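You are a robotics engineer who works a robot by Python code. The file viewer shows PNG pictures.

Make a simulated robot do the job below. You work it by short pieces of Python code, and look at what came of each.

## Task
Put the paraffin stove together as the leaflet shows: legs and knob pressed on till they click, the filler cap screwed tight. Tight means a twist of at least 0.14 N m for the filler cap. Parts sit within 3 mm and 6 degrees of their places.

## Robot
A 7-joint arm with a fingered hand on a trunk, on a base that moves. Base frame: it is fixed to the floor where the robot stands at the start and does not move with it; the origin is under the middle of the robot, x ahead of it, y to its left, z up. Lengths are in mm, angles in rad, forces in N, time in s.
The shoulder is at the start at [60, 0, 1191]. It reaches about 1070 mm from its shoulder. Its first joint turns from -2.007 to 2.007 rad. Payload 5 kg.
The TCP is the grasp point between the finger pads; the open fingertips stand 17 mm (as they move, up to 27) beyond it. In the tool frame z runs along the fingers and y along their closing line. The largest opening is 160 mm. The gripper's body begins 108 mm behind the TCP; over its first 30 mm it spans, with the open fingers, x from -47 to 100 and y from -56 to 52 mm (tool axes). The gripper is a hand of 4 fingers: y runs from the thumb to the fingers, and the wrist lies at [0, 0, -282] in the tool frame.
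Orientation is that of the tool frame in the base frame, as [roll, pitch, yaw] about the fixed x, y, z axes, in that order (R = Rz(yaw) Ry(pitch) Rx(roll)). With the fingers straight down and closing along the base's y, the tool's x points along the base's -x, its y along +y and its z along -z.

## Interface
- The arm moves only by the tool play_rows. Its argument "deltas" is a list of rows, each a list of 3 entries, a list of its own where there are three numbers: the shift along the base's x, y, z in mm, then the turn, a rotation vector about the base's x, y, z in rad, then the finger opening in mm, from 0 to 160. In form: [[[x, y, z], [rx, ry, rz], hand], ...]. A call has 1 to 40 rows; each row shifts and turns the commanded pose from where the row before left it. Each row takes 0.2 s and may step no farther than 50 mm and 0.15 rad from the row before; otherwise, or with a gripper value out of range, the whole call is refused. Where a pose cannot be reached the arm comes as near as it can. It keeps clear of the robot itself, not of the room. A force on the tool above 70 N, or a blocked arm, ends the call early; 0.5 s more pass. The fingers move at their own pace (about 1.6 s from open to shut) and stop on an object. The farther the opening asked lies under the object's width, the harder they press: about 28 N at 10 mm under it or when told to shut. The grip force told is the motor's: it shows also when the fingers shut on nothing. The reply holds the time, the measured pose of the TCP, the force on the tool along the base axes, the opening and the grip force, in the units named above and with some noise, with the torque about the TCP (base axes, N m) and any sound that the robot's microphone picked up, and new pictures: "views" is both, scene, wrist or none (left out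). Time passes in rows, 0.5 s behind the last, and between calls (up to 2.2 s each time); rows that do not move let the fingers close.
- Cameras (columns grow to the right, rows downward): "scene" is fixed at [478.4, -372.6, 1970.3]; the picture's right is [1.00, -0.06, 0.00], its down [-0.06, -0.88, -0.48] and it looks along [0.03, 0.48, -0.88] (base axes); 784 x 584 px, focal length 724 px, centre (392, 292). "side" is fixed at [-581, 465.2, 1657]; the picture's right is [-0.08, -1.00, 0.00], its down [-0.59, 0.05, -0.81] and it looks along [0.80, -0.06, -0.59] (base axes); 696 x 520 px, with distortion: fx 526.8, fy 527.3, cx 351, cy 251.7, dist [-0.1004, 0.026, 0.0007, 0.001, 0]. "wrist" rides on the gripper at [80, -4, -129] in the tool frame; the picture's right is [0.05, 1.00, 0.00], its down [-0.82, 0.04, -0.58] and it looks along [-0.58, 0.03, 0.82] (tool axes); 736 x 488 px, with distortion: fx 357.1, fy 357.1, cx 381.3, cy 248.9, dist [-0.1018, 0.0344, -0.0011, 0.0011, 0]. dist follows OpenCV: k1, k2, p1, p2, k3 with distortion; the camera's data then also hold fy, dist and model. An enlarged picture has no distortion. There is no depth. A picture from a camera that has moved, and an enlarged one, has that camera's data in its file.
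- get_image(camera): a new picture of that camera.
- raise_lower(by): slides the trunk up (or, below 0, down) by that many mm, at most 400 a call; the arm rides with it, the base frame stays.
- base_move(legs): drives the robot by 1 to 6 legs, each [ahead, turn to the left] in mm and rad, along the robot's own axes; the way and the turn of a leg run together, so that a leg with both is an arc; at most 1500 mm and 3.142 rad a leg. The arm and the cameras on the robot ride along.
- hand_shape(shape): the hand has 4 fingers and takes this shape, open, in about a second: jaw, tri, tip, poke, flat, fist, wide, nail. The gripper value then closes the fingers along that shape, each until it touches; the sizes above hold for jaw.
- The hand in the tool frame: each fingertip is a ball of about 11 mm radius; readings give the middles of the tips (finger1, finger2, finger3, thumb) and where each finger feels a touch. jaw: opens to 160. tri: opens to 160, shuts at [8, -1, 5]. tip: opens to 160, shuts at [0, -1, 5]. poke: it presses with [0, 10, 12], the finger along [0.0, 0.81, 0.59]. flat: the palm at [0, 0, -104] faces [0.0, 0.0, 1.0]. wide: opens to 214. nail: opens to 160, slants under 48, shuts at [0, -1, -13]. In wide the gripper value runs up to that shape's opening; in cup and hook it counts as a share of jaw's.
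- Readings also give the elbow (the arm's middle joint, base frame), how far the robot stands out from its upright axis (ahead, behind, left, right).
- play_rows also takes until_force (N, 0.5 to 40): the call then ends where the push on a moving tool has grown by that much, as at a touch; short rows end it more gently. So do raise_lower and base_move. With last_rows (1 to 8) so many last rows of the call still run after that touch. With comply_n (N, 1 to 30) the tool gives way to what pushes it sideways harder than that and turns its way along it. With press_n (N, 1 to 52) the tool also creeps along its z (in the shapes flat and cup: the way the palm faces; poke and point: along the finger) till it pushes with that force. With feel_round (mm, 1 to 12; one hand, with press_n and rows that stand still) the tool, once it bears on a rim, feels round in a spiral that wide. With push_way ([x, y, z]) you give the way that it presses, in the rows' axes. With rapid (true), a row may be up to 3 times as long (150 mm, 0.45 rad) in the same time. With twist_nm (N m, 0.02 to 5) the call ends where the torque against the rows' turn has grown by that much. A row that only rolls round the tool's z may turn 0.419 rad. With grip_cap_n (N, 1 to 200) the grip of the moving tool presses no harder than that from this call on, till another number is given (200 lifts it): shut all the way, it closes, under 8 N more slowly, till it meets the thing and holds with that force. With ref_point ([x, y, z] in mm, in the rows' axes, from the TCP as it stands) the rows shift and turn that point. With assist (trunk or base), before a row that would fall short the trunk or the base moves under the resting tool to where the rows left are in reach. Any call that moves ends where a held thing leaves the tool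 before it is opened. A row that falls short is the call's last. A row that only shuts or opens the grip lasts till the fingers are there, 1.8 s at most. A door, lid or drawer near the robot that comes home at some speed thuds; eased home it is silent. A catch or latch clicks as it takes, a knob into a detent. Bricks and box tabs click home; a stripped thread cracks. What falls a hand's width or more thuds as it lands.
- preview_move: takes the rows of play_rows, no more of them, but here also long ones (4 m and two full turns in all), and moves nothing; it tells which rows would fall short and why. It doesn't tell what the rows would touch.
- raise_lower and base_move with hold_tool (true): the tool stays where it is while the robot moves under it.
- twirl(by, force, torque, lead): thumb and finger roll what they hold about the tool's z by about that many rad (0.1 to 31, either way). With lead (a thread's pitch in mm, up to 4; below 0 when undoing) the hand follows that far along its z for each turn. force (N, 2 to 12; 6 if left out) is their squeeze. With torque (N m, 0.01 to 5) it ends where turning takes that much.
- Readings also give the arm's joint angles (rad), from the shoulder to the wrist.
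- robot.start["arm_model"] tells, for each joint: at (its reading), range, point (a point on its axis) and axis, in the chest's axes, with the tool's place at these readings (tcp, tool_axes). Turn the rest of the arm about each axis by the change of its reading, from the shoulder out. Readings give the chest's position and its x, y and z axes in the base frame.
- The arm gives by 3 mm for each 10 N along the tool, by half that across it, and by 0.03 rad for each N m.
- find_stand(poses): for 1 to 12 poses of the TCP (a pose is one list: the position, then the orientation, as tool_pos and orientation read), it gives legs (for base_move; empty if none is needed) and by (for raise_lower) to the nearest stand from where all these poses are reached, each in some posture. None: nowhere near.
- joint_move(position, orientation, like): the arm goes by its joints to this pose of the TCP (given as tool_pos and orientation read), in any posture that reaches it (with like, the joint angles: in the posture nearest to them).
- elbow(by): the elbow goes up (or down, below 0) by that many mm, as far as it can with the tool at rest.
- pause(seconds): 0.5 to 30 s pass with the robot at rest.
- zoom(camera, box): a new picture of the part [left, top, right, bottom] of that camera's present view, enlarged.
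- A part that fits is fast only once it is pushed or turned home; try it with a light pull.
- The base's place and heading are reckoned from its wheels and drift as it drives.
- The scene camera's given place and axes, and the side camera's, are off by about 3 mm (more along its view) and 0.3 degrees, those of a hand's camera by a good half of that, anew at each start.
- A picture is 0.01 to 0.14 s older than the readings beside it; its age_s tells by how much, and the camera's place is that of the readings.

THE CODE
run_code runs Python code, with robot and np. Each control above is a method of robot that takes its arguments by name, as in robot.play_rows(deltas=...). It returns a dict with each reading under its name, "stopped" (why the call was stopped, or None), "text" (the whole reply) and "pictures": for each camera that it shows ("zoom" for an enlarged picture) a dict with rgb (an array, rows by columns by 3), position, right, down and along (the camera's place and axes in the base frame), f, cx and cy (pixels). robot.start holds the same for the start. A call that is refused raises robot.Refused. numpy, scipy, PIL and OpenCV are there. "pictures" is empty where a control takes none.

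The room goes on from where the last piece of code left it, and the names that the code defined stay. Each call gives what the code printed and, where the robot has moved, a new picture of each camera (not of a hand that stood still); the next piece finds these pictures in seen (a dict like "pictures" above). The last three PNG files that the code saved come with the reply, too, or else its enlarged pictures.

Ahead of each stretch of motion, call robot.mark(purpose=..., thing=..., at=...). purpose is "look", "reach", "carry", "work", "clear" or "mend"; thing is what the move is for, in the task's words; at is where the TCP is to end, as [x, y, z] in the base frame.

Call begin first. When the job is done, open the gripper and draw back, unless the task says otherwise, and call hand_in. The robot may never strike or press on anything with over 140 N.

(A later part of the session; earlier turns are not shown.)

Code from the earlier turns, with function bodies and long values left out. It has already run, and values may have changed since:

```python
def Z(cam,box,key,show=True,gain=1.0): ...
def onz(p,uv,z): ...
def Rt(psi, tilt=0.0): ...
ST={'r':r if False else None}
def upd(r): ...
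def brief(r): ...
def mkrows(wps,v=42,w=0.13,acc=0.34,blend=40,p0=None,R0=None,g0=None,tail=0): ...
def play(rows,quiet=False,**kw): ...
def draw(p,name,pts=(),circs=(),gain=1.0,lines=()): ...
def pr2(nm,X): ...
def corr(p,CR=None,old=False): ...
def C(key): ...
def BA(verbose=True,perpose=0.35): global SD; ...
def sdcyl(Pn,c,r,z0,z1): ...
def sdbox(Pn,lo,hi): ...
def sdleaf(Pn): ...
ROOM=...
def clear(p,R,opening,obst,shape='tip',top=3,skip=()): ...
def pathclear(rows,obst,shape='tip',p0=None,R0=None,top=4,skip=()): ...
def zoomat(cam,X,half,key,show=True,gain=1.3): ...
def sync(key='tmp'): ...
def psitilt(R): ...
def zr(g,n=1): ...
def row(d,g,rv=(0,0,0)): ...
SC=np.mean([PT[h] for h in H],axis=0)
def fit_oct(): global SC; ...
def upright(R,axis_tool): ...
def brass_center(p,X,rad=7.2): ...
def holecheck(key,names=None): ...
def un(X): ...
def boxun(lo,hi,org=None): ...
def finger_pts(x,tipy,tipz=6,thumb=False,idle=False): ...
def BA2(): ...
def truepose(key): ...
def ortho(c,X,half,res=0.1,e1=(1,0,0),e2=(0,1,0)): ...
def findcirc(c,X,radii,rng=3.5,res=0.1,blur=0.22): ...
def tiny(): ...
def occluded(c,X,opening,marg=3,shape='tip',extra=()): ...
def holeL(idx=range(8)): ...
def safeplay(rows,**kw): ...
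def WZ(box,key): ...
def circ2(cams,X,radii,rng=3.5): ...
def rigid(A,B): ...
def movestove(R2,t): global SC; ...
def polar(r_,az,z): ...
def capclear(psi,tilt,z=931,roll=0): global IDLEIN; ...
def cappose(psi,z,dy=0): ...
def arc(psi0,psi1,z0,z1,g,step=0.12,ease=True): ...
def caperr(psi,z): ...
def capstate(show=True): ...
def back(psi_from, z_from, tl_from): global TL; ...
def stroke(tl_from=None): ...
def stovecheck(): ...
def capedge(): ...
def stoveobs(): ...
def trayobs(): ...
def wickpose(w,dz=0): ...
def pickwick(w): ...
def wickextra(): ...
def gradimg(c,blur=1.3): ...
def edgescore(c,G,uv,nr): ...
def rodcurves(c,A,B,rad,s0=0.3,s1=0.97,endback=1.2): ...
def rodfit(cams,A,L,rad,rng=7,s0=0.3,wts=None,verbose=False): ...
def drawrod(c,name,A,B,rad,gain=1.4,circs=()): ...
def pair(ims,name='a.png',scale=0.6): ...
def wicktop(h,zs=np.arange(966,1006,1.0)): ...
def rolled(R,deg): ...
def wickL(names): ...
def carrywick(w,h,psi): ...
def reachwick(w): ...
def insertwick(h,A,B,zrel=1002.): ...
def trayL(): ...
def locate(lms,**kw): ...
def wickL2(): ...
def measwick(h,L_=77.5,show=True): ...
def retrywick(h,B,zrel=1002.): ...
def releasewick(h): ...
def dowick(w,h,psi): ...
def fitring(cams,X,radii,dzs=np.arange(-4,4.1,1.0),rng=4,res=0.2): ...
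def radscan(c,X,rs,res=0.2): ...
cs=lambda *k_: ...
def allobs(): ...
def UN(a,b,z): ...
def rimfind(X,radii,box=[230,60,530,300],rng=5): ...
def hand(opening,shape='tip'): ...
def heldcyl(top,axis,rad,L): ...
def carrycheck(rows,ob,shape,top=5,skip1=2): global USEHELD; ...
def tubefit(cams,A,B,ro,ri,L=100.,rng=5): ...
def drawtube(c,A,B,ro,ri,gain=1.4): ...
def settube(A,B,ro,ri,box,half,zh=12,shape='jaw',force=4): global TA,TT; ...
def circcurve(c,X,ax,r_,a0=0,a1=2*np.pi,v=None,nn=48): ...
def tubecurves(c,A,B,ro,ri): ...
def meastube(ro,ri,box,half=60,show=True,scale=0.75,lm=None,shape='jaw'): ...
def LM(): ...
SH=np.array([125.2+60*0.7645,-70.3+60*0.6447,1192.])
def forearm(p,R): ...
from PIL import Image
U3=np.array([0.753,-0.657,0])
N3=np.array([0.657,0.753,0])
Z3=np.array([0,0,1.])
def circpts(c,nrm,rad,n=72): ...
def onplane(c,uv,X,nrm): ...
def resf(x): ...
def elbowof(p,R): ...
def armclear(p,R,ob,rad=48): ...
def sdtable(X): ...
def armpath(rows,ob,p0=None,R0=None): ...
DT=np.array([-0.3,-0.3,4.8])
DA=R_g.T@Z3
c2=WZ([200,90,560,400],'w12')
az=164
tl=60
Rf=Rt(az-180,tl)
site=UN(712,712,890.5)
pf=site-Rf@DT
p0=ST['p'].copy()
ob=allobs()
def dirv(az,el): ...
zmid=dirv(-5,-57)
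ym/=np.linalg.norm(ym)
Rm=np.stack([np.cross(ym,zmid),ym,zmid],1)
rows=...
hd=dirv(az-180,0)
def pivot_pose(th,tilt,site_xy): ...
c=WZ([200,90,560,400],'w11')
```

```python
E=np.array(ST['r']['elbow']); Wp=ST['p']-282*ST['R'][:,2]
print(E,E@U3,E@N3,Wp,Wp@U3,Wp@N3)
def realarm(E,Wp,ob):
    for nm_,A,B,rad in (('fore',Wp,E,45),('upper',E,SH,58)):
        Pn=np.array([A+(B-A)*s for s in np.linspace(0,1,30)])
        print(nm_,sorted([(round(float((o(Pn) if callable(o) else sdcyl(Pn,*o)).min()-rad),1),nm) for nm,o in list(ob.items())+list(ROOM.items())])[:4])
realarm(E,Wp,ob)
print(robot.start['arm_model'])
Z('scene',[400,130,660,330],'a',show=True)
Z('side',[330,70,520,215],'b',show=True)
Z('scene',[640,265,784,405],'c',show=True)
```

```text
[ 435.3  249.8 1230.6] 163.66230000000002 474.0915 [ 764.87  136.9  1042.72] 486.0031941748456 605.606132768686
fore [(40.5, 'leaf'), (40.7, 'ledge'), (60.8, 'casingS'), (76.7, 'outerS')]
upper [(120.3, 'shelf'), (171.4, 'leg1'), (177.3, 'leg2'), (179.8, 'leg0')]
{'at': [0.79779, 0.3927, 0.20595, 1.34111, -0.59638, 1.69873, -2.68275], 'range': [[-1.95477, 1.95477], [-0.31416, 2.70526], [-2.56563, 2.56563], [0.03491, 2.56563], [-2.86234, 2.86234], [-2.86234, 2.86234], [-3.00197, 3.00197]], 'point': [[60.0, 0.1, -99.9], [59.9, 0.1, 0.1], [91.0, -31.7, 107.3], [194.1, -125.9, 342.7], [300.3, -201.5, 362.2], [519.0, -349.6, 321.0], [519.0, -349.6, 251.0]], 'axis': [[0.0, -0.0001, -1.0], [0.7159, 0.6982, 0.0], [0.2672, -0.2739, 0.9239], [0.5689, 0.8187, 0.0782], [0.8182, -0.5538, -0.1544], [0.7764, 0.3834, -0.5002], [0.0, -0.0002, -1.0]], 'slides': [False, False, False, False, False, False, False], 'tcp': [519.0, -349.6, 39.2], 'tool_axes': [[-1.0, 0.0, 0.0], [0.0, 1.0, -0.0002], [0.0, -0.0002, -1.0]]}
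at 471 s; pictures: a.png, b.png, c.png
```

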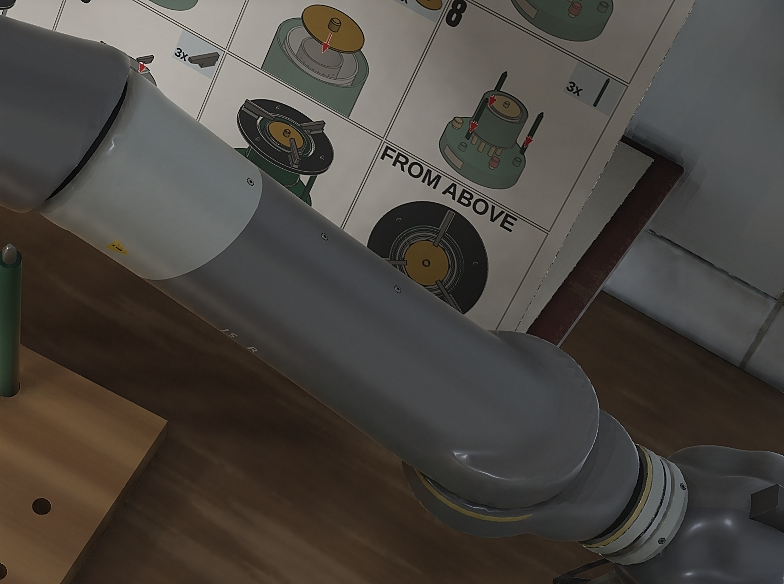

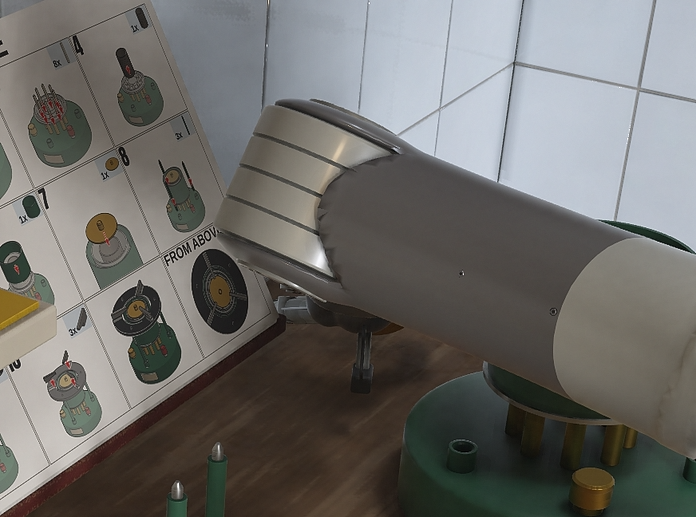

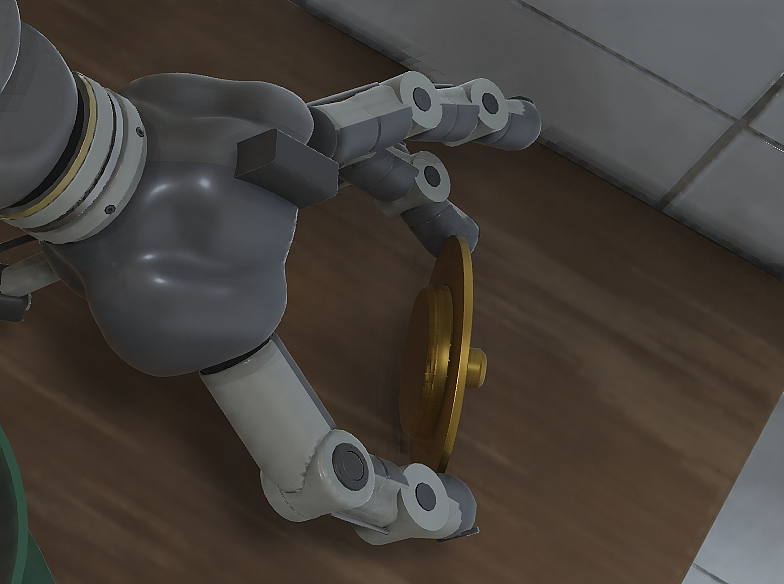

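```python
rows=[row([0,0,z],85) for z in (-4,-3,-2,-1.5,-1,-1,-1)]
r=play(rows,until_force=1.5)
pA=ST['p'].copy(); print('centre z',(ST['p']+ST['R']@DT)[2])
if r['stopped'] and 'force' in r['stopped']:
    rows=[];prev=np.zeros(3)
    for th in (99,102,106,110,114,117,119):
        t=np.radians(th);t0=np.radians(97)
        q=hd*50*(np.cos(t)-np.cos(t0))+Z3*(50*(np.sin(t)-np.sin(t0))+1.5*(abs(np.cos(t))-abs(np.cos(t0)))-0.3)
        rows.append(row(q-prev,85));prev=q
    r=play(rows,until_force=8)
Z('scene',[640,265,784,405],'c',show=True)
```

```text
t 472.7 pos [999.9, 67.0, 891.7] psi -16.4 z [ 0.83 -0.24 -0.5 ] F [-0.5, -0.8, 0.7] M [0.01, -0.01, 0.03] w 108.2 ff 7.7 stop stopped in row 6: the force on the tool changed by as much as was asked; the commanded pose now lies on the row's line, as far along as the tool got
    fingertips: [[29.8, 98.4, 4.8], [1.0, 57.2, 5.8], [-29.6, 96.4, 4.6], [-0.1, -59.6, 4.1]]
    touch: [-, [-0.3, 49.0, 5.1], -, [0.2, -49.6, 5.6]]
    joint angles: [-0.201, 1.443, -1.021, 1.443, -0.199, -0.162, -0.021]
    joints allow a turn about the tool's z of: [5.061, -2.618]
    stops so far: 1
    stopped in row 6: the force on the tool changed by as much as was asked; the commanded pose now lies on the row's line, as far along as the tool got
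centre z 889.5801383346519
t 474.6 pos [982.0, 72.1, 886.2] psi -16.4 z [ 0.83 -0.24 -0.5 ] F [0.0, -0.3, 0.2] M [0.0, -0.01, -0.04] w 108.2 ff 7.9 stop None
    fingertips: [[29.8, 98.4, 4.8], [1.0, 57.2, 5.8], [-29.6, 96.4, 4.6], [-0.1, -59.6, 4.1]]
    touch: [-, [0.1, 49.6, 5.6], -, [0.3, -49.4, 4.6]]
    joint angles: [-0.251, 1.457, -1.037, 1.501, -0.162, -0.188, -0.005]
    joints allow a turn about the tool's z of: [5.76, -2.443]
    stops so far: 1
at 475 s; pictures: scene, wrist, side, c.png
```

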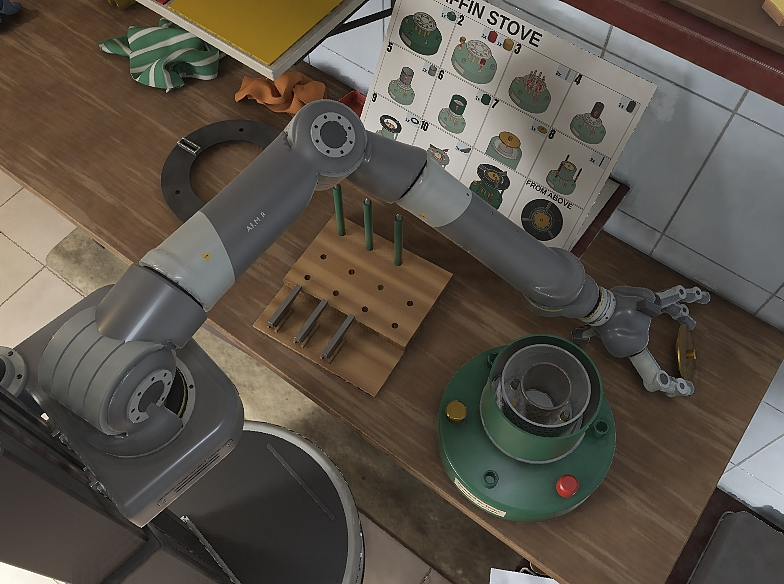

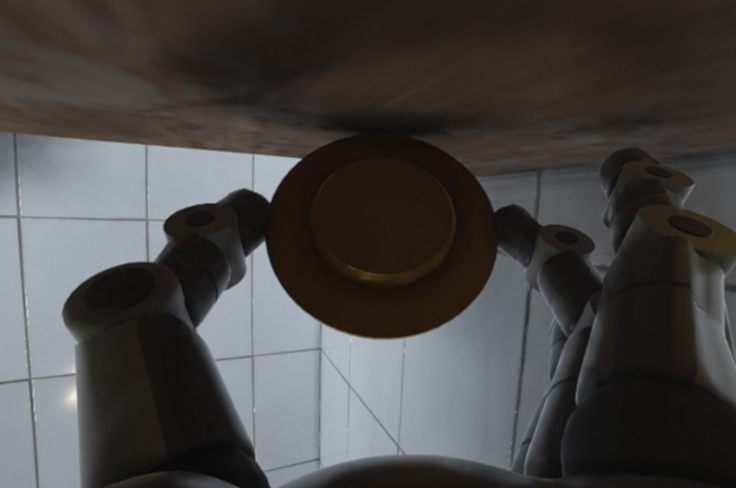

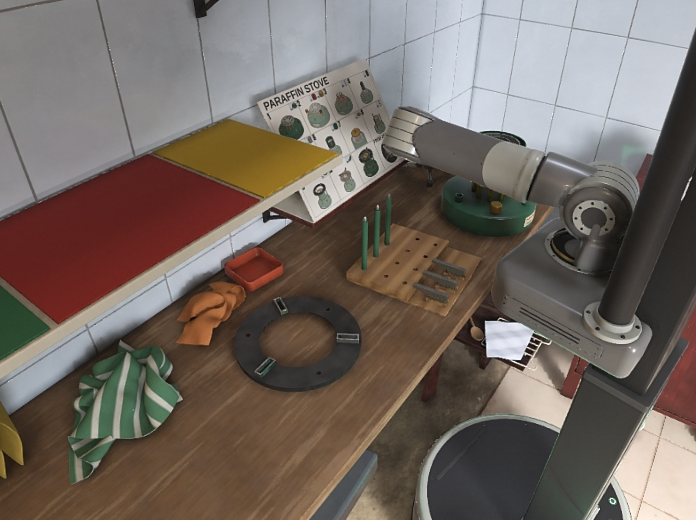

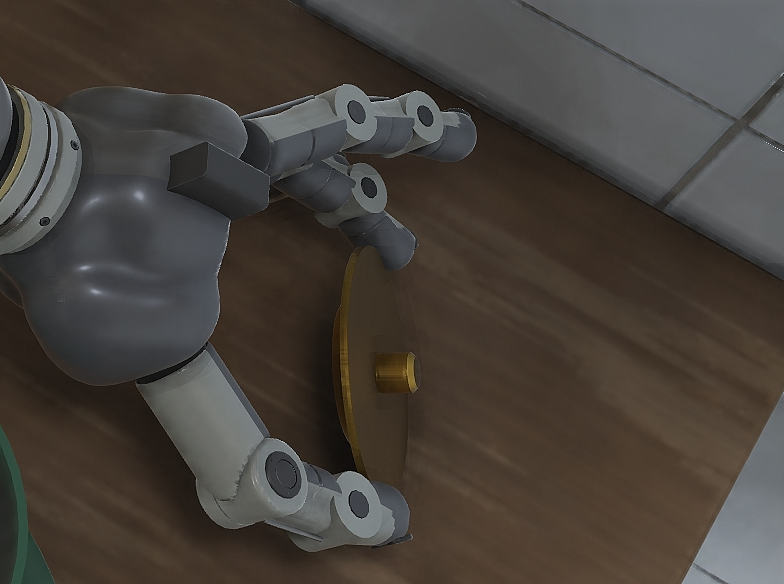

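```python
sync(); c0=ST['p']+ST['R']@DT
wps=[]
for th,tilt,back in ((130,44,9),(140,31,22),(150,17,38),(157,9,50)):
    t=np.radians(th); c_=c0*[1,1,0]-hd*back+[0,0,840+50*np.sin(t)+1.5*abs(np.cos(t))-0.3]; R_=Rt(az-180,tilt); wps.append((c_-R_@DT,R_,85))
rows=mkrows(wps,v=6,w=0.065,acc=0.3,blend=5)
print(len(rows),pathclear([[a,b,100] for a,b,_ in rows],ob,top=4),armpath(rows,ob),wps[-1][0])
robot.mark(purpose='mend',thing='flame spreader',at=[float(x) for x in wps[-1][0]])
r=safeplay(rows,until_force=8)
print(r['elbow']); realarm(np.array(r['elbow']),ST['p']-282*ST['R'][:,2],ob)
Z('scene',[590,255,734,395],'c',show=True)
```

```text
18 [(4.7, 16, 'f1', 'table'), (8.4, 17, 'f2', 'table'), (8.4, 17, 'th', 'table'), (14.1, 17, 'f3', 'table')] ('L', 625, 737, 'clear', (32.1, 'leaf'), 'ang', 22) [937.32  87.23 865.31]
t 476.6 pos [972.5, 75.0, 880.4] psi -16.3 z [ 0.69 -0.2  -0.69] F [-0.4, 1.1, 0.5] M [0.01, -0.01, 0.0] w 88.7 ff 7.8 stop stopped in row 8: the held thing left the tool; the commanded pose is now the measured one
    fingertips: [[30.5, 124.5, -14.0], [0.0, 52.2, 5.9], [-30.3, 124.0, -14.2], [-0.6, -62.5, 3.9]]
    joint angles: [0.051, 1.138, -0.599, 1.433, -0.56, 0.049, -0.215]
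    joints allow a turn about the tool's z of: [5.061, -3.491]
    stops so far: 1
    stopped in row 8: the held thing left the tool; the commanded pose is now the measured one
[476.2, 176.0, 1323.6]
fore [(57.1, 'leaf'), (59.7, 'casingS'), (67.1, 'ledge'), (75.1, 'outerS')]
upper [(160.8, 'high'), (225.5, 'shelf'), (271.8, 'leg2'), (279.6, 'leg1')]
at 477 s; pictures: scene, wrist, side, c.png
```

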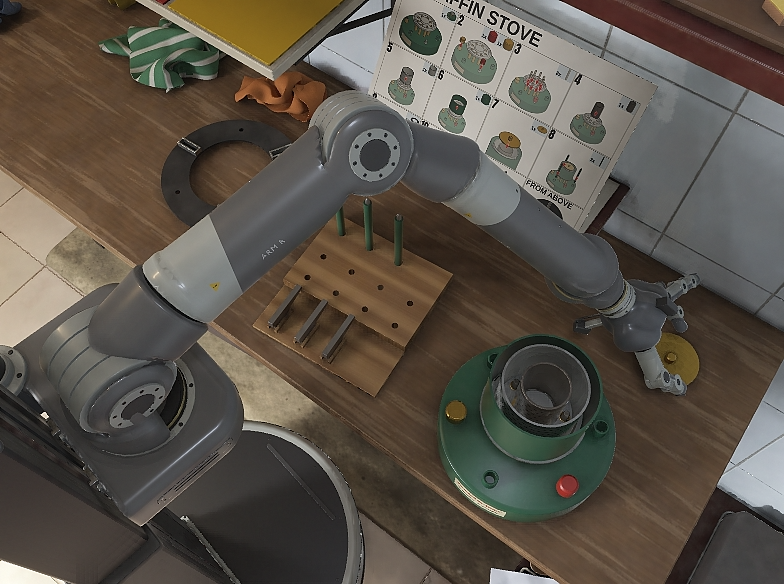

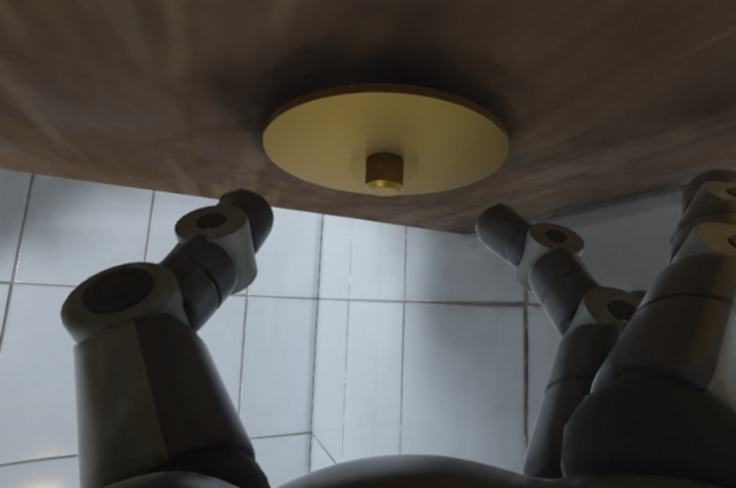

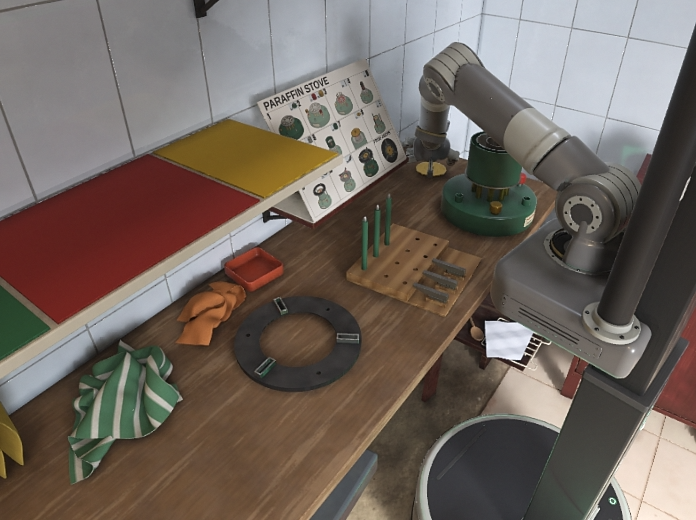

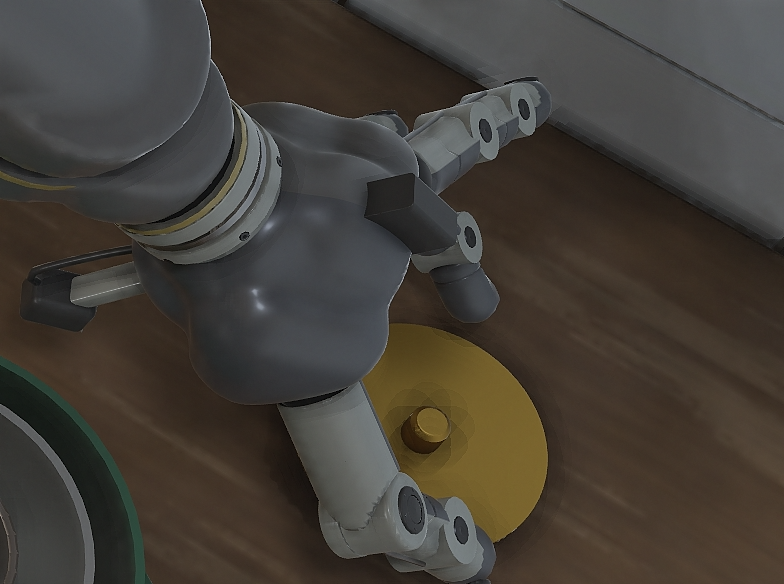

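```python
HELD=None
cs_=C('c'); cd=Z('side',[400,145,470,197],'zd',show=False); cd=C('zd'); sync(); cw=WZ([240,60,530,250],'w11')
X0=onz(cs_,(431,422),865.1); print(X0,X0@U3,X0@N3,np.linalg.norm((X0-SH)[:2]))
X,e,sc=fitring([cs_,cd,cw],X0-[0,0,14],[50.0]); print(X,e,sc)
d,s=findcirc(cs_,X0,[6.0],rng=2); print(d,s)
SP2=np.array([X[0],X[1],851.0])
for c_,nm in zip((cs_,cd,cw),'abc'): draw(c_,nm+'.png',circs=[(SP2,50),(SP2+[0,0,14],6)])
for tl in (6,8,10,12):
    R=Rt(0,tl); p=SP2+[0,0,0]; print(tl,armclear(p,R,ob))
```

```text
[968.62  78.43 865.1 ] 677.848221518435 695.4405162912954 805.109949391636
[969.11  78.3  851.19] [0.07, 0.58, 0.64] [0.44, 0.78, 0.9]
[ 0.5 -0.1  0. ] 0.7779111266136169
6 (779, [(57.7, 'casingS'), (62.6, 'outerS')], 73)
8 (769, [(68.2, 'casingS'), (74.2, 'outerS')], 66)
10 (760, [(72.6, 'casingS'), (79.5, 'outerS')], 61)
12 (750, [(74.3, 'casingS'), (81.6, 'outerS')], 56)
at 477 s; pictures: a.png, b.png, c.png
```

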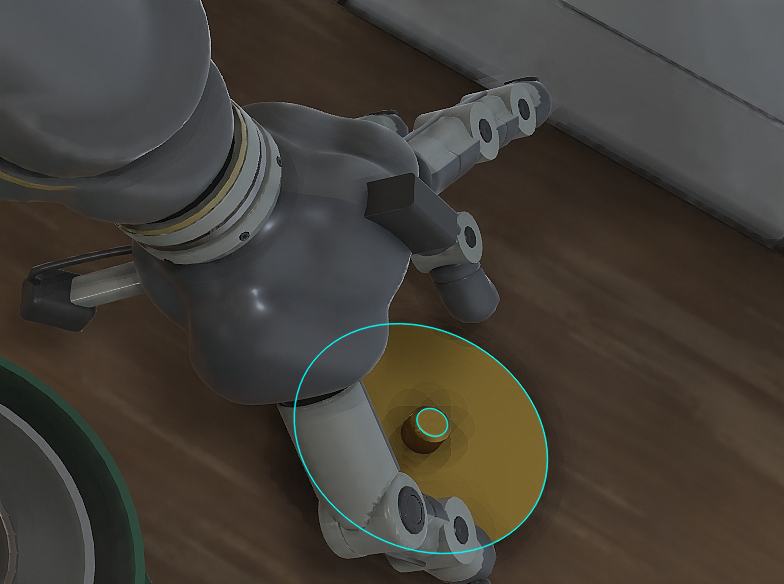

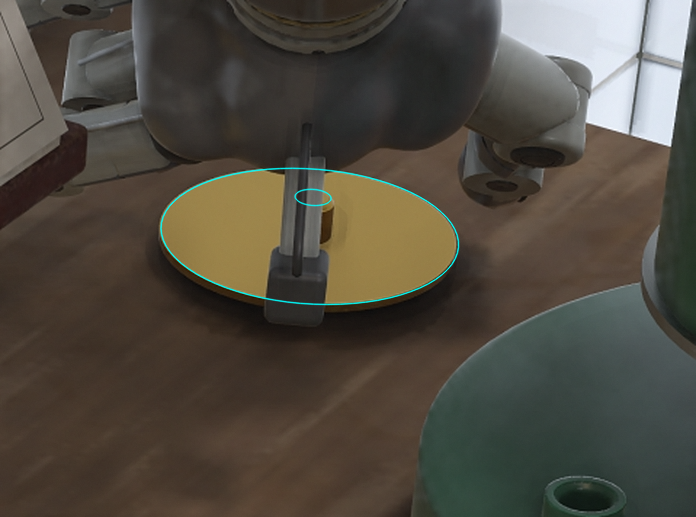

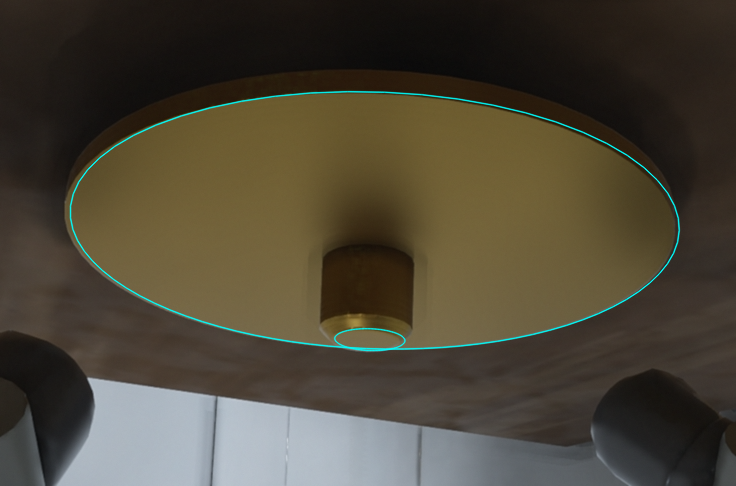

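```python
Rn=Rt(-10,11); pn=SP2+[0,0,40]
robot.mark(purpose='mend',thing='flame spreader',at=[float(x) for x in SP2])
r=upd(robot.hand_shape(shape='nail')); ST['g']=160; brief(r)
sync(); IDLEIN=False
rows=mkrows([(pn,Rn,30)],v=20,w=0.09,acc=0.3,tail=2)
print(len(rows),pathclear(rows,ob,top=4),armpath(rows,ob))
r=play(rows,grip_cap_n=8)
print(r['elbow'])
sync()
c=WZ([260,120,510,340],'w11')
Image.fromarray(c['rgb']).save('w2.png')
Z('side',[395,125,475,185],'zd',show=True)
```

```text
t 477.4 pos [973.4, 73.6, 880.2] psi -16.2 z [ 0.69 -0.2  -0.69] F [-0.2, -0.5, -0.9] M [0.02, 0.0, 0.02] w 159.8 ff 0.1 stop None
    fingertips: [[29.9, 121.8, -11.6], [0.2, 90.6, 7.3], [-30.2, 124.4, -15.1], [-0.1, -89.5, 4.9]]
    joint angles: [0.051, 1.14, -0.6, 1.433, -0.559, 0.047, -0.215]
    stops so far: 1
13 [(16.2, 0, 'f1', 'table'), (23.9, 0, 'th', 'table'), (24.5, 0, 'f2', 'table'), (32.1, 9, 'f3', 'wall')] ('L', 641, 755, 'clear', (49.9, 'casingS'), 'ang', 21)
t 480.6 pos [969.0, 78.0, 890.7] psi -9.9 z [ 0.18 -0.04 -0.98] F [0.3, 0.6, 0.8] M [0.01, 0.0, 0.02] w 31.6 ff 0.1 stop None
    mean force: [0.09, -0.16, -0.01]
    fingertips: [[30.0, 121.4, -10.5], [-0.6, 22.8, -13.4], [-29.8, 120.8, -11.7], [0.2, -33.4, -12.9]]
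    joint angles: [0.618, 1.241, 0.209, 0.731, -0.63, 1.19, -1.45]
    joints allow a turn about the tool's z of: [4.887, -1.571]
    stops so far: 1
[544.9, 9.9, 1280.4]
at 481 s; pictures: scene, wrist, side, w2.png, zd.png
```

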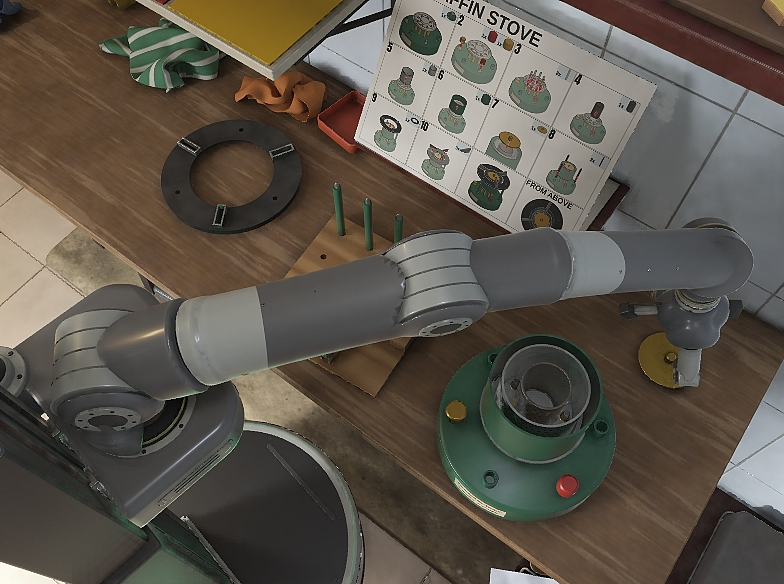

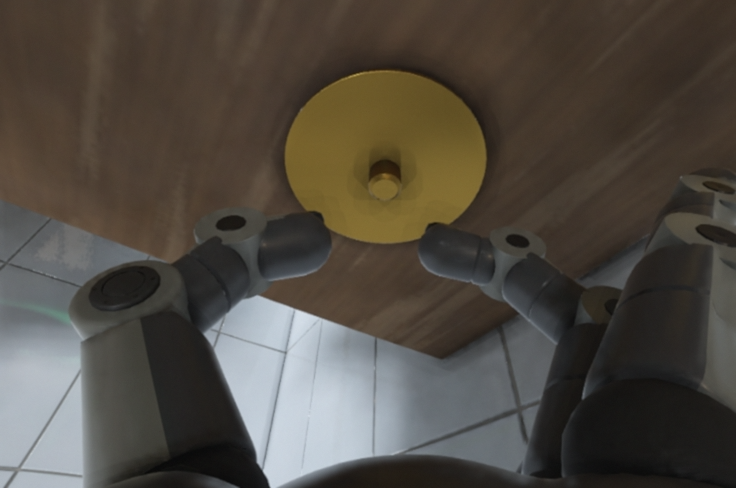

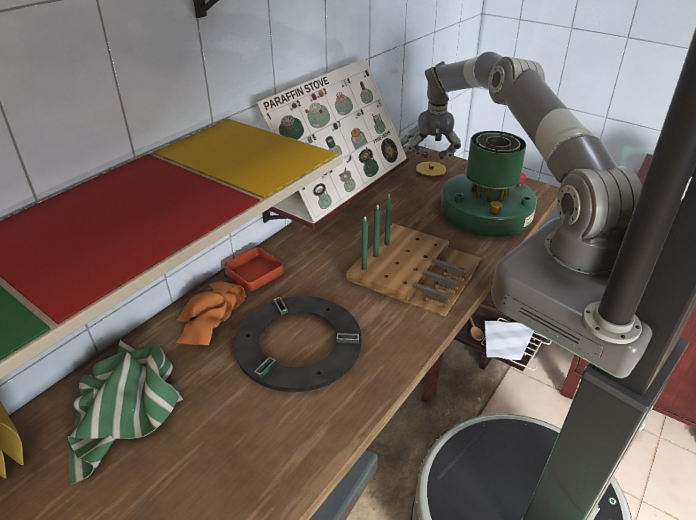

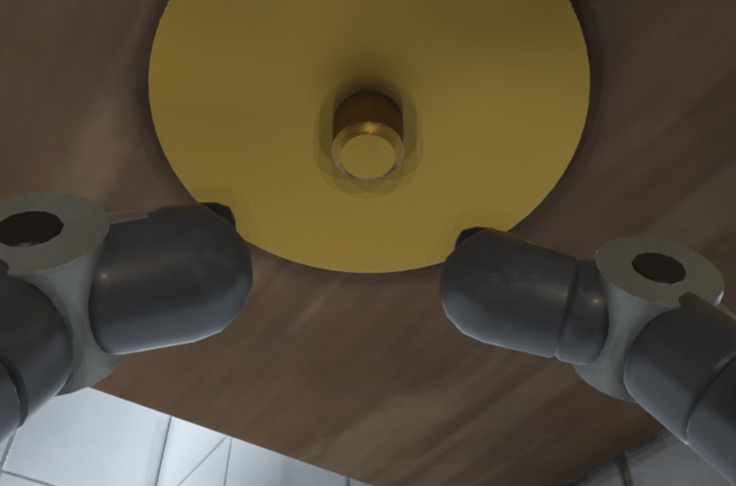

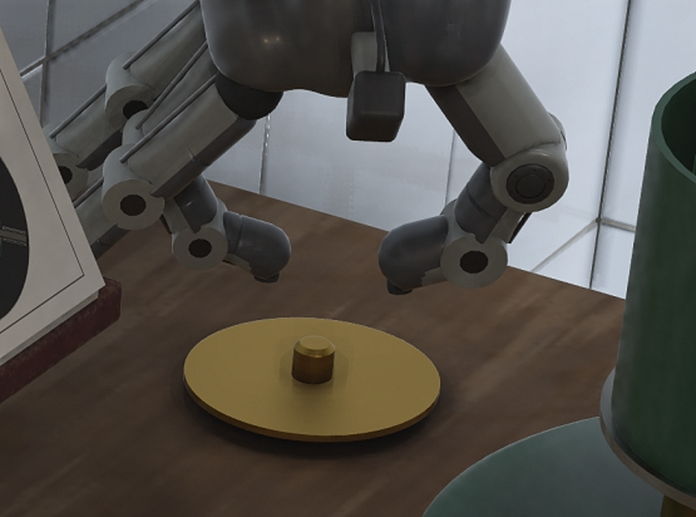

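```python
cd=C('zd'); R=ST['R']; p=ST['p']
def onx(c_,uv,x):
    X=onplane(c_,uv,p+R@np.array([x,0,0]),R[:,0]); return (R.T@(X-p)).round(1)
for nm,uv,x in (('th nail low',(398,294),4),('th nail tip',(387,288),0),('th ball front',(378,256),0),('th ball top',(410,221),0),('th joint low',(474,288),10),('f nail low',(265,283),4),('f nail tip',(278,277),0),('f ball front',(291,250),0),('f joint low',(200,270),10)): print(nm,onx(cd,uv,x))
for nm,uv,x in (('th nail',(218,203),4),('th nail',(233,212),0),('th front',(253,275),0),('f nail',(470,228),4),('f nail',(456,243),0),('f front',(441,282),0)): print(nm,onx(c,uv,x))
d,s=findcirc(c,SP2+[0,0,14.1],[6.0],rng=4,res=0.2); d2,s2=findcirc(c,SP2,[50.0],rng=4,res=0.2);print(d,s,d2,s2,p)
Z('side',[415,140,455,170],'zd',show=True,gain=1.6)
```

```text
th nail low [  4.  -29.1   0.8]
th nail tip [ -0.  -25.1   1.1]
th ball front [  0.  -20.1 -13.8]
th ball top [  0.  -30.6 -30.6]
th joint low [ 10.  -57.   -7.8]
f nail low [ 4.  22.1 -2.1]
f nail tip [-0.  17.1 -2.2]
f ball front [ -0.   13.2 -15.2]
f joint low [ 10.   47.8 -11.6]
th nail [  4.  -28.5   5.4]
th nail [  0.  -26.3   9. ]
th front [  0.  -19.6 -13.2]
f nail [ 4.  20.9  0. ]
f nail [ 0.  18.7  0.8]
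f front [ -0.   14.6 -12.9]
[-1.   1.4  0. ] 0.7354124188423157 [-1.   1.4  0. ] 0.5492042303085327 [969.31  78.48 890.36]
at 481 s; pictures: zd.png
```

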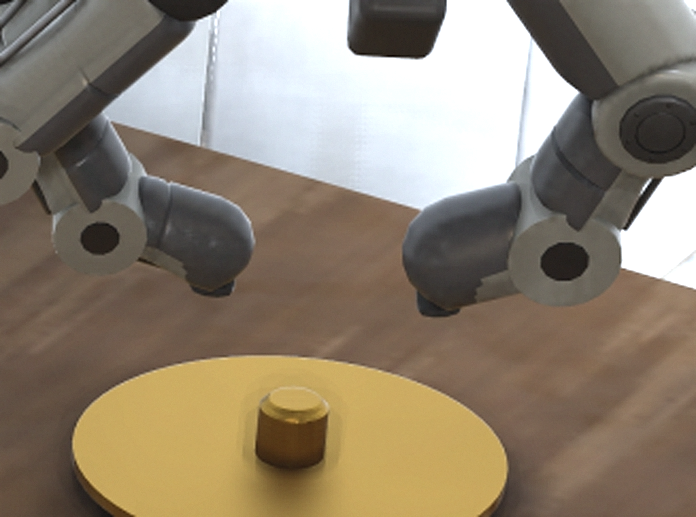

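```python
R=ST['R']; H=SP2+d+[0,0,11.5]
pg=H-R@np.array([0,-3,-9.]); dd=pg-ST['p']; print(pg,dd)
robot.mark(purpose='mend',thing='flame spreader',at=[float(x) for x in pg])
rows=[row([dd[0]*0.5,dd[1]*0.5,-11],28),row([dd[0]*0.5,dd[1]*0.5,-11],26)]+[row([0,0,z],26) for z in (-7,-4,-2,-1.5,-1.5,-1.5,-1.5)]
r=play(rows,until_force=2.5)
sync()
c=WZ([260,150,510,340],'w11')
d,s=findcirc(c,SP2+[0,0,14.1],[6.0],rng=4,res=0.2); print(d,s,ST['p'],'handle top in tool',ST['R'].T@(SP2+[0,0,14.1]+d-ST['p']))
Image.fromarray(c['rgb']).save('w2.png')
Z('side',[410,152,450,182],'zd',show=True,gain=1.4)
```

```text
[970.29  82.33 853.65] [  0.98   3.86 -36.71]
t 483.7 pos [971.9, 80.5, 851.5] psi -9.9 z [ 0.18 -0.04 -0.98] F [-1.0, 0.8, 0.7] M [0.03, 0.0, -0.01] w 26.2 ff 0.1 stop stopped in row 9: the force on the tool changed by as much as was asked; the commanded pose now lies on the row's line, as far along as the tool got
    fingertips: [[29.8, 124.2, -14.8], [0.1, 23.3, -12.0], [-30.4, 124.1, -14.9], [-0.1, -26.3, -13.7]]
    touch: [-, [5.9, 16.8, -0.7], -, -]
    joint angles: [0.607, 1.314, 0.204, 0.689, -0.625, 1.152, -1.431]
    joints allow a turn about the tool's z of: [4.712, -1.571]
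    stops so far: 1
    stopped in row 9: the force on the tool changed by as much as was asked; the commanded pose now lies on the row's line, as far along as the tool got
[0.4 1.  0. ] 0.8689780235290527 [970.5   81.98 851.09] handle top in tool [ -2.11  -2.87 -13.85]
at 484 s; pictures: scene, wrist, side, w2.png, zd.png
```

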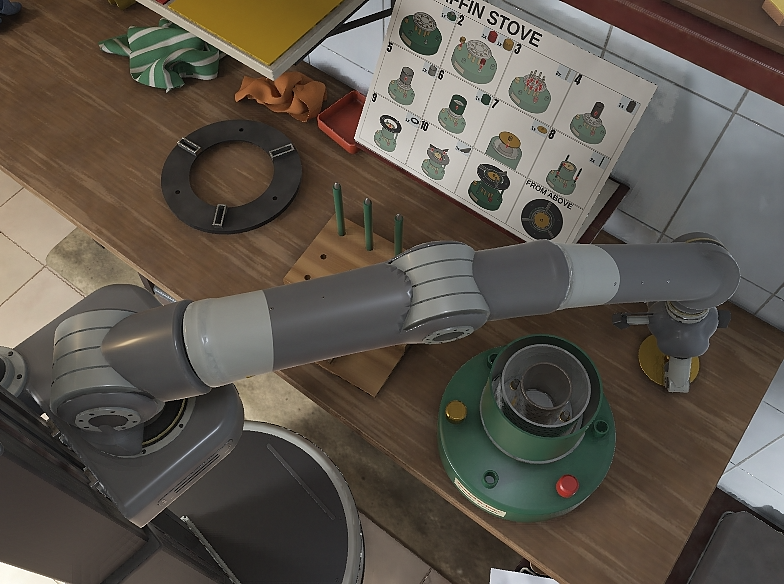

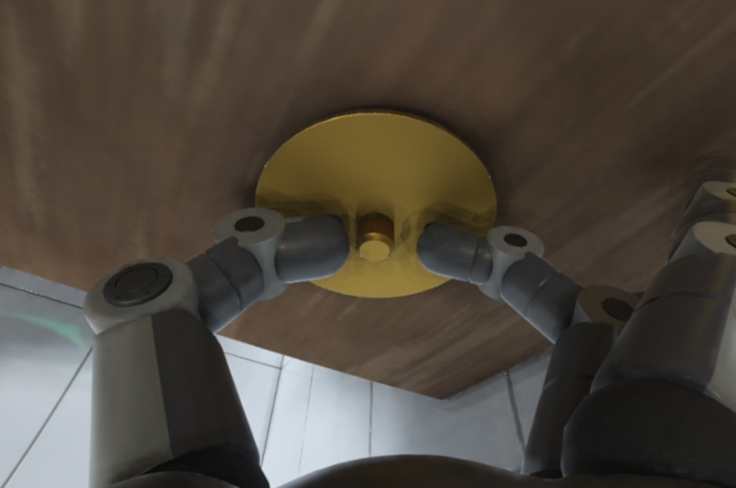

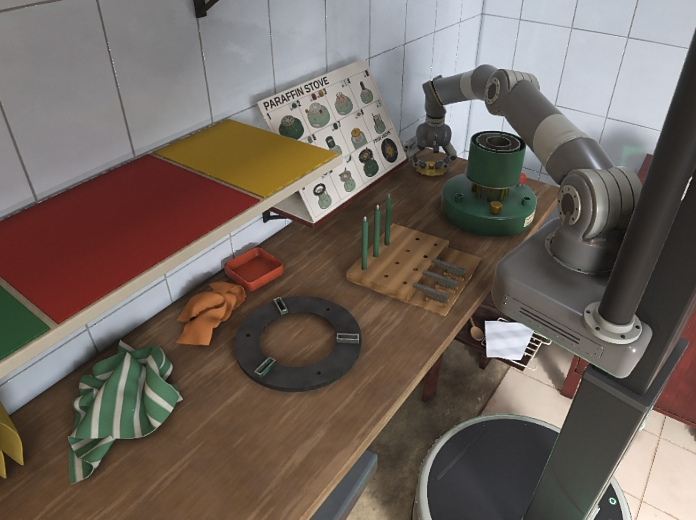

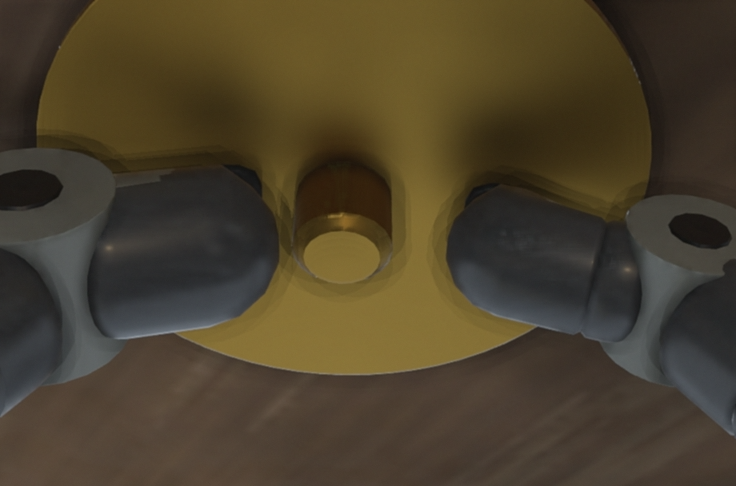

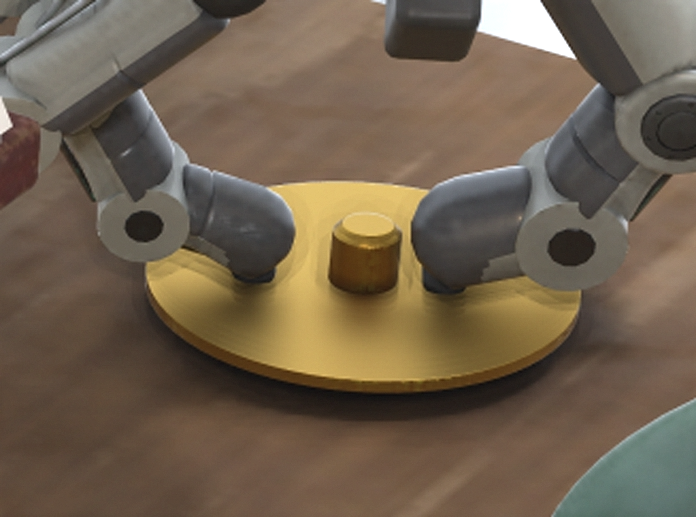

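```python
xh=ST['R'][:,0]*[1,1,0]; xh/=np.linalg.norm(xh); yh=ST['R'][:,1]
r=play([row(-1.4*xh-0.8*yh,26)]+zr(0,3),grip_cap_n=6,press_n=3,push_way=[0,0,-1])
sync()
c=WZ([260,150,510,340],'w11')
d,s=findcirc(c,SP2,[50.0],rng=5,res=0.2); print(d,s,ST['p'],'handle top in tool',ST['R'].T@(SP2+[0,0,14.1]+d-ST['p']))
Image.fromarray(c['rgb']).save('w2.png')
Z('side',[410,152,450,182],'zd',show=True,gain=1.4)
```

```text
t 485.4 pos [971.7, 79.5, 849.7] psi -9.9 z [ 0.19 -0.04 -0.98] F [0.4, -0.6, 3.2] M [0.0, 0.03, -0.04] w 12.1 ff 5.4 stop None
    mean force: [0.25, 0.37, 2.93]
    fingertips: [[30.2, 116.1, -7.8], [0.3, 13.8, -12.3], [-30.1, 115.8, -7.9], [-0.1, -20.6, -15.2]]
    touch: [-, [1.5, 5.2, -10.1], -, [1.7, -10.7, -9.8]]
    joint angles: [0.607, 1.321, 0.204, 0.677, -0.625, 1.155, -1.436]
    joints allow a turn about the tool's z of: [4.712, -1.571]
    stops so far: 1
[2.4 0.8 0. ] 0.2683626115322113 [971.4   79.63 851.78] handle top in tool [ -2.7   -0.57 -13.04]
at 485 s; pictures: scene, wrist, side, w2.png, zd.png
```

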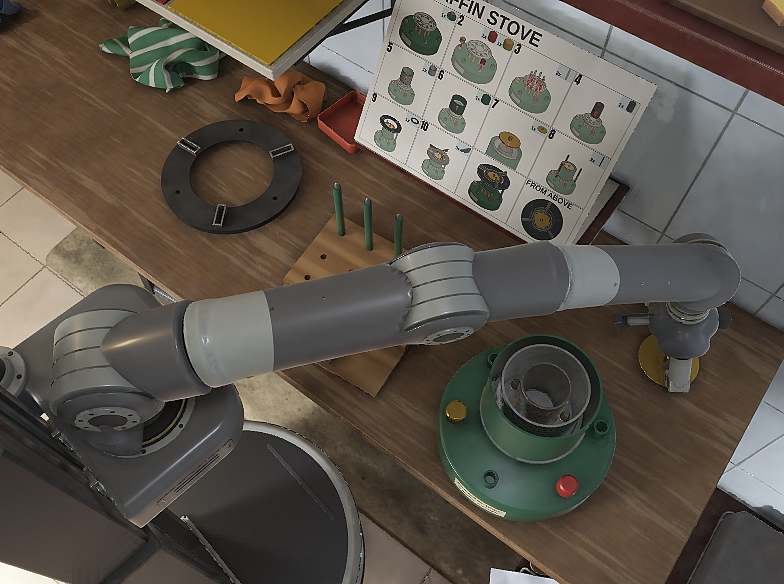

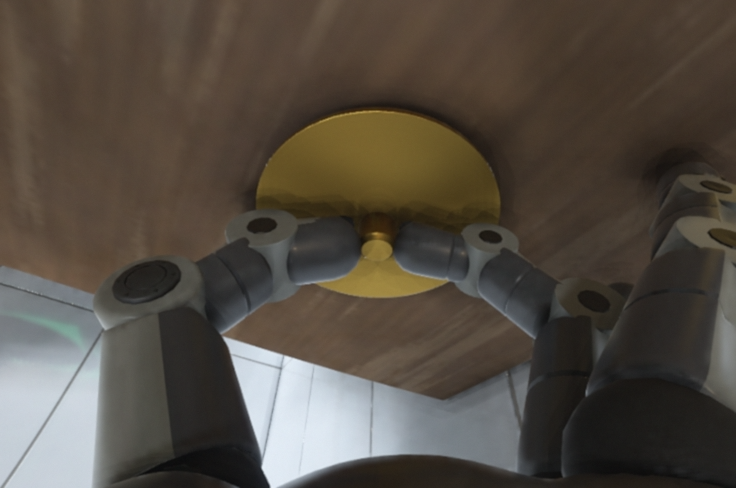

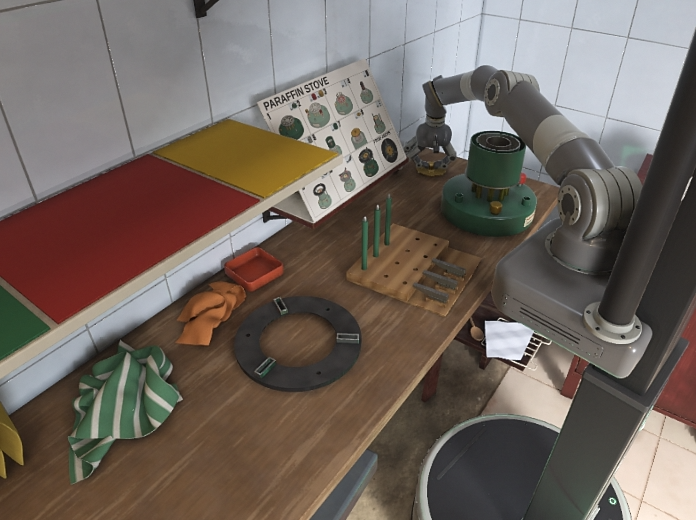

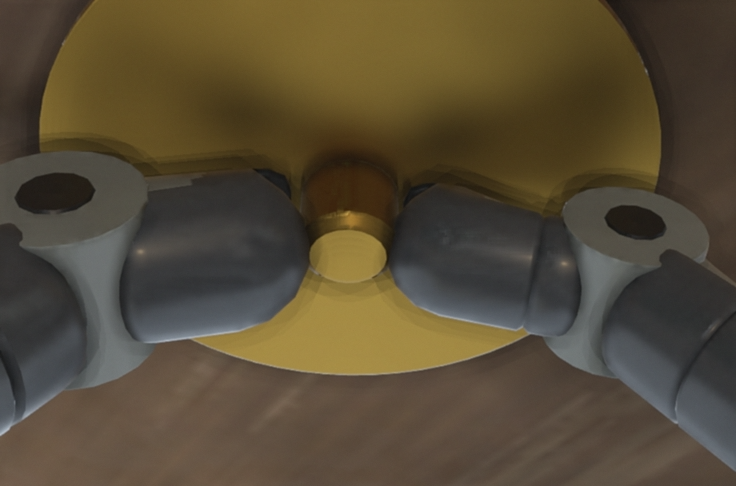

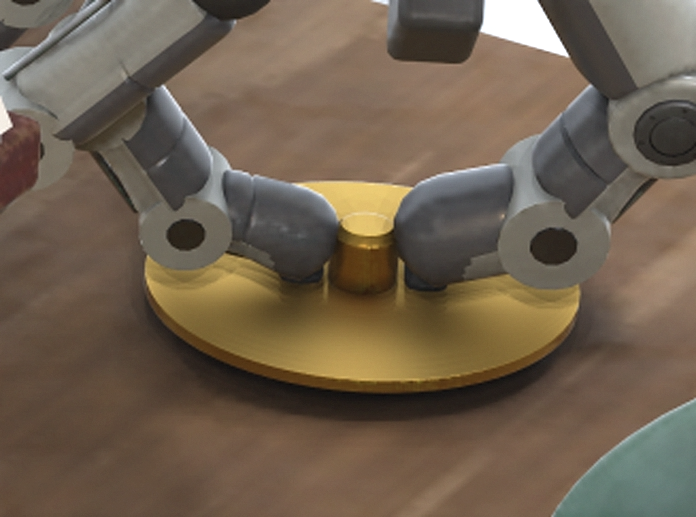

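```python
c_before=c
p0=ST['p'].copy(); tow=(SC-p0)*[1,1,0]; tow/=np.linalg.norm(tow)
robot.mark(purpose='carry',thing='flame spreader',at=[float(SC[0]),float(SC[1]),1068.0])
rows=mkrows([(p0+[0,0,16],None,0),(p0+[0,0,22]+tow*55,None,0)],v=7,acc=0.3,blend=8,tail=2)
IDLEIN=True
print(len(rows),pathclear([[a,b,12] for a,b,_ in rows[3:]],ob,p0=p0+[0,0,18],top=4),armpath(rows,ob))
r=play(rows)
sync()
c=WZ([260,150,510,340],'w12')
Image.fromarray(np.concatenate([c_before['rgb'][100:400],c['rgb'][100:400]],0)).save('w2.png')
zoomat('side',ST['p']+[0,0,10],20,'zd')
```

```text
16 [(9.7, 0, 'f1', 'table'), (14.8, 0, 'f2', 'table'), (14.9, 0, 'th', 'table'), (21.0, 0, 'f3', 'table')] ('L', 706, 761, 'clear', (75.6, 'casingS'), 'ang', 51)
t 488.8 pos [921.6, 58.6, 870.7] psi -9.9 z [ 0.19 -0.04 -0.98] F [0.0, 0.1, -0.4] M [0.01, 0.04, -0.01] w 10.9 ff 3.4 stop None
    mean force: [-0.24, -0.15, -0.41]
    fingertips: [[30.3, 110.2, -3.6], [0.4, 14.1, -10.9], [-28.9, 110.2, -2.5], [0.2, -20.8, -13.9]]
    touch: [-, [0.1, 5.5, -11.3], -, [0.2, -11.8, -11.2]]
    joint angles: [0.667, 1.093, 0.209, 1.094, -0.588, 0.941, -1.318]
    joints allow a turn about the tool's z of: [5.061, -1.92]
    stops so far: 1
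at 489 s; pictures: scene, wrist, side, w2.png, zd.png
```

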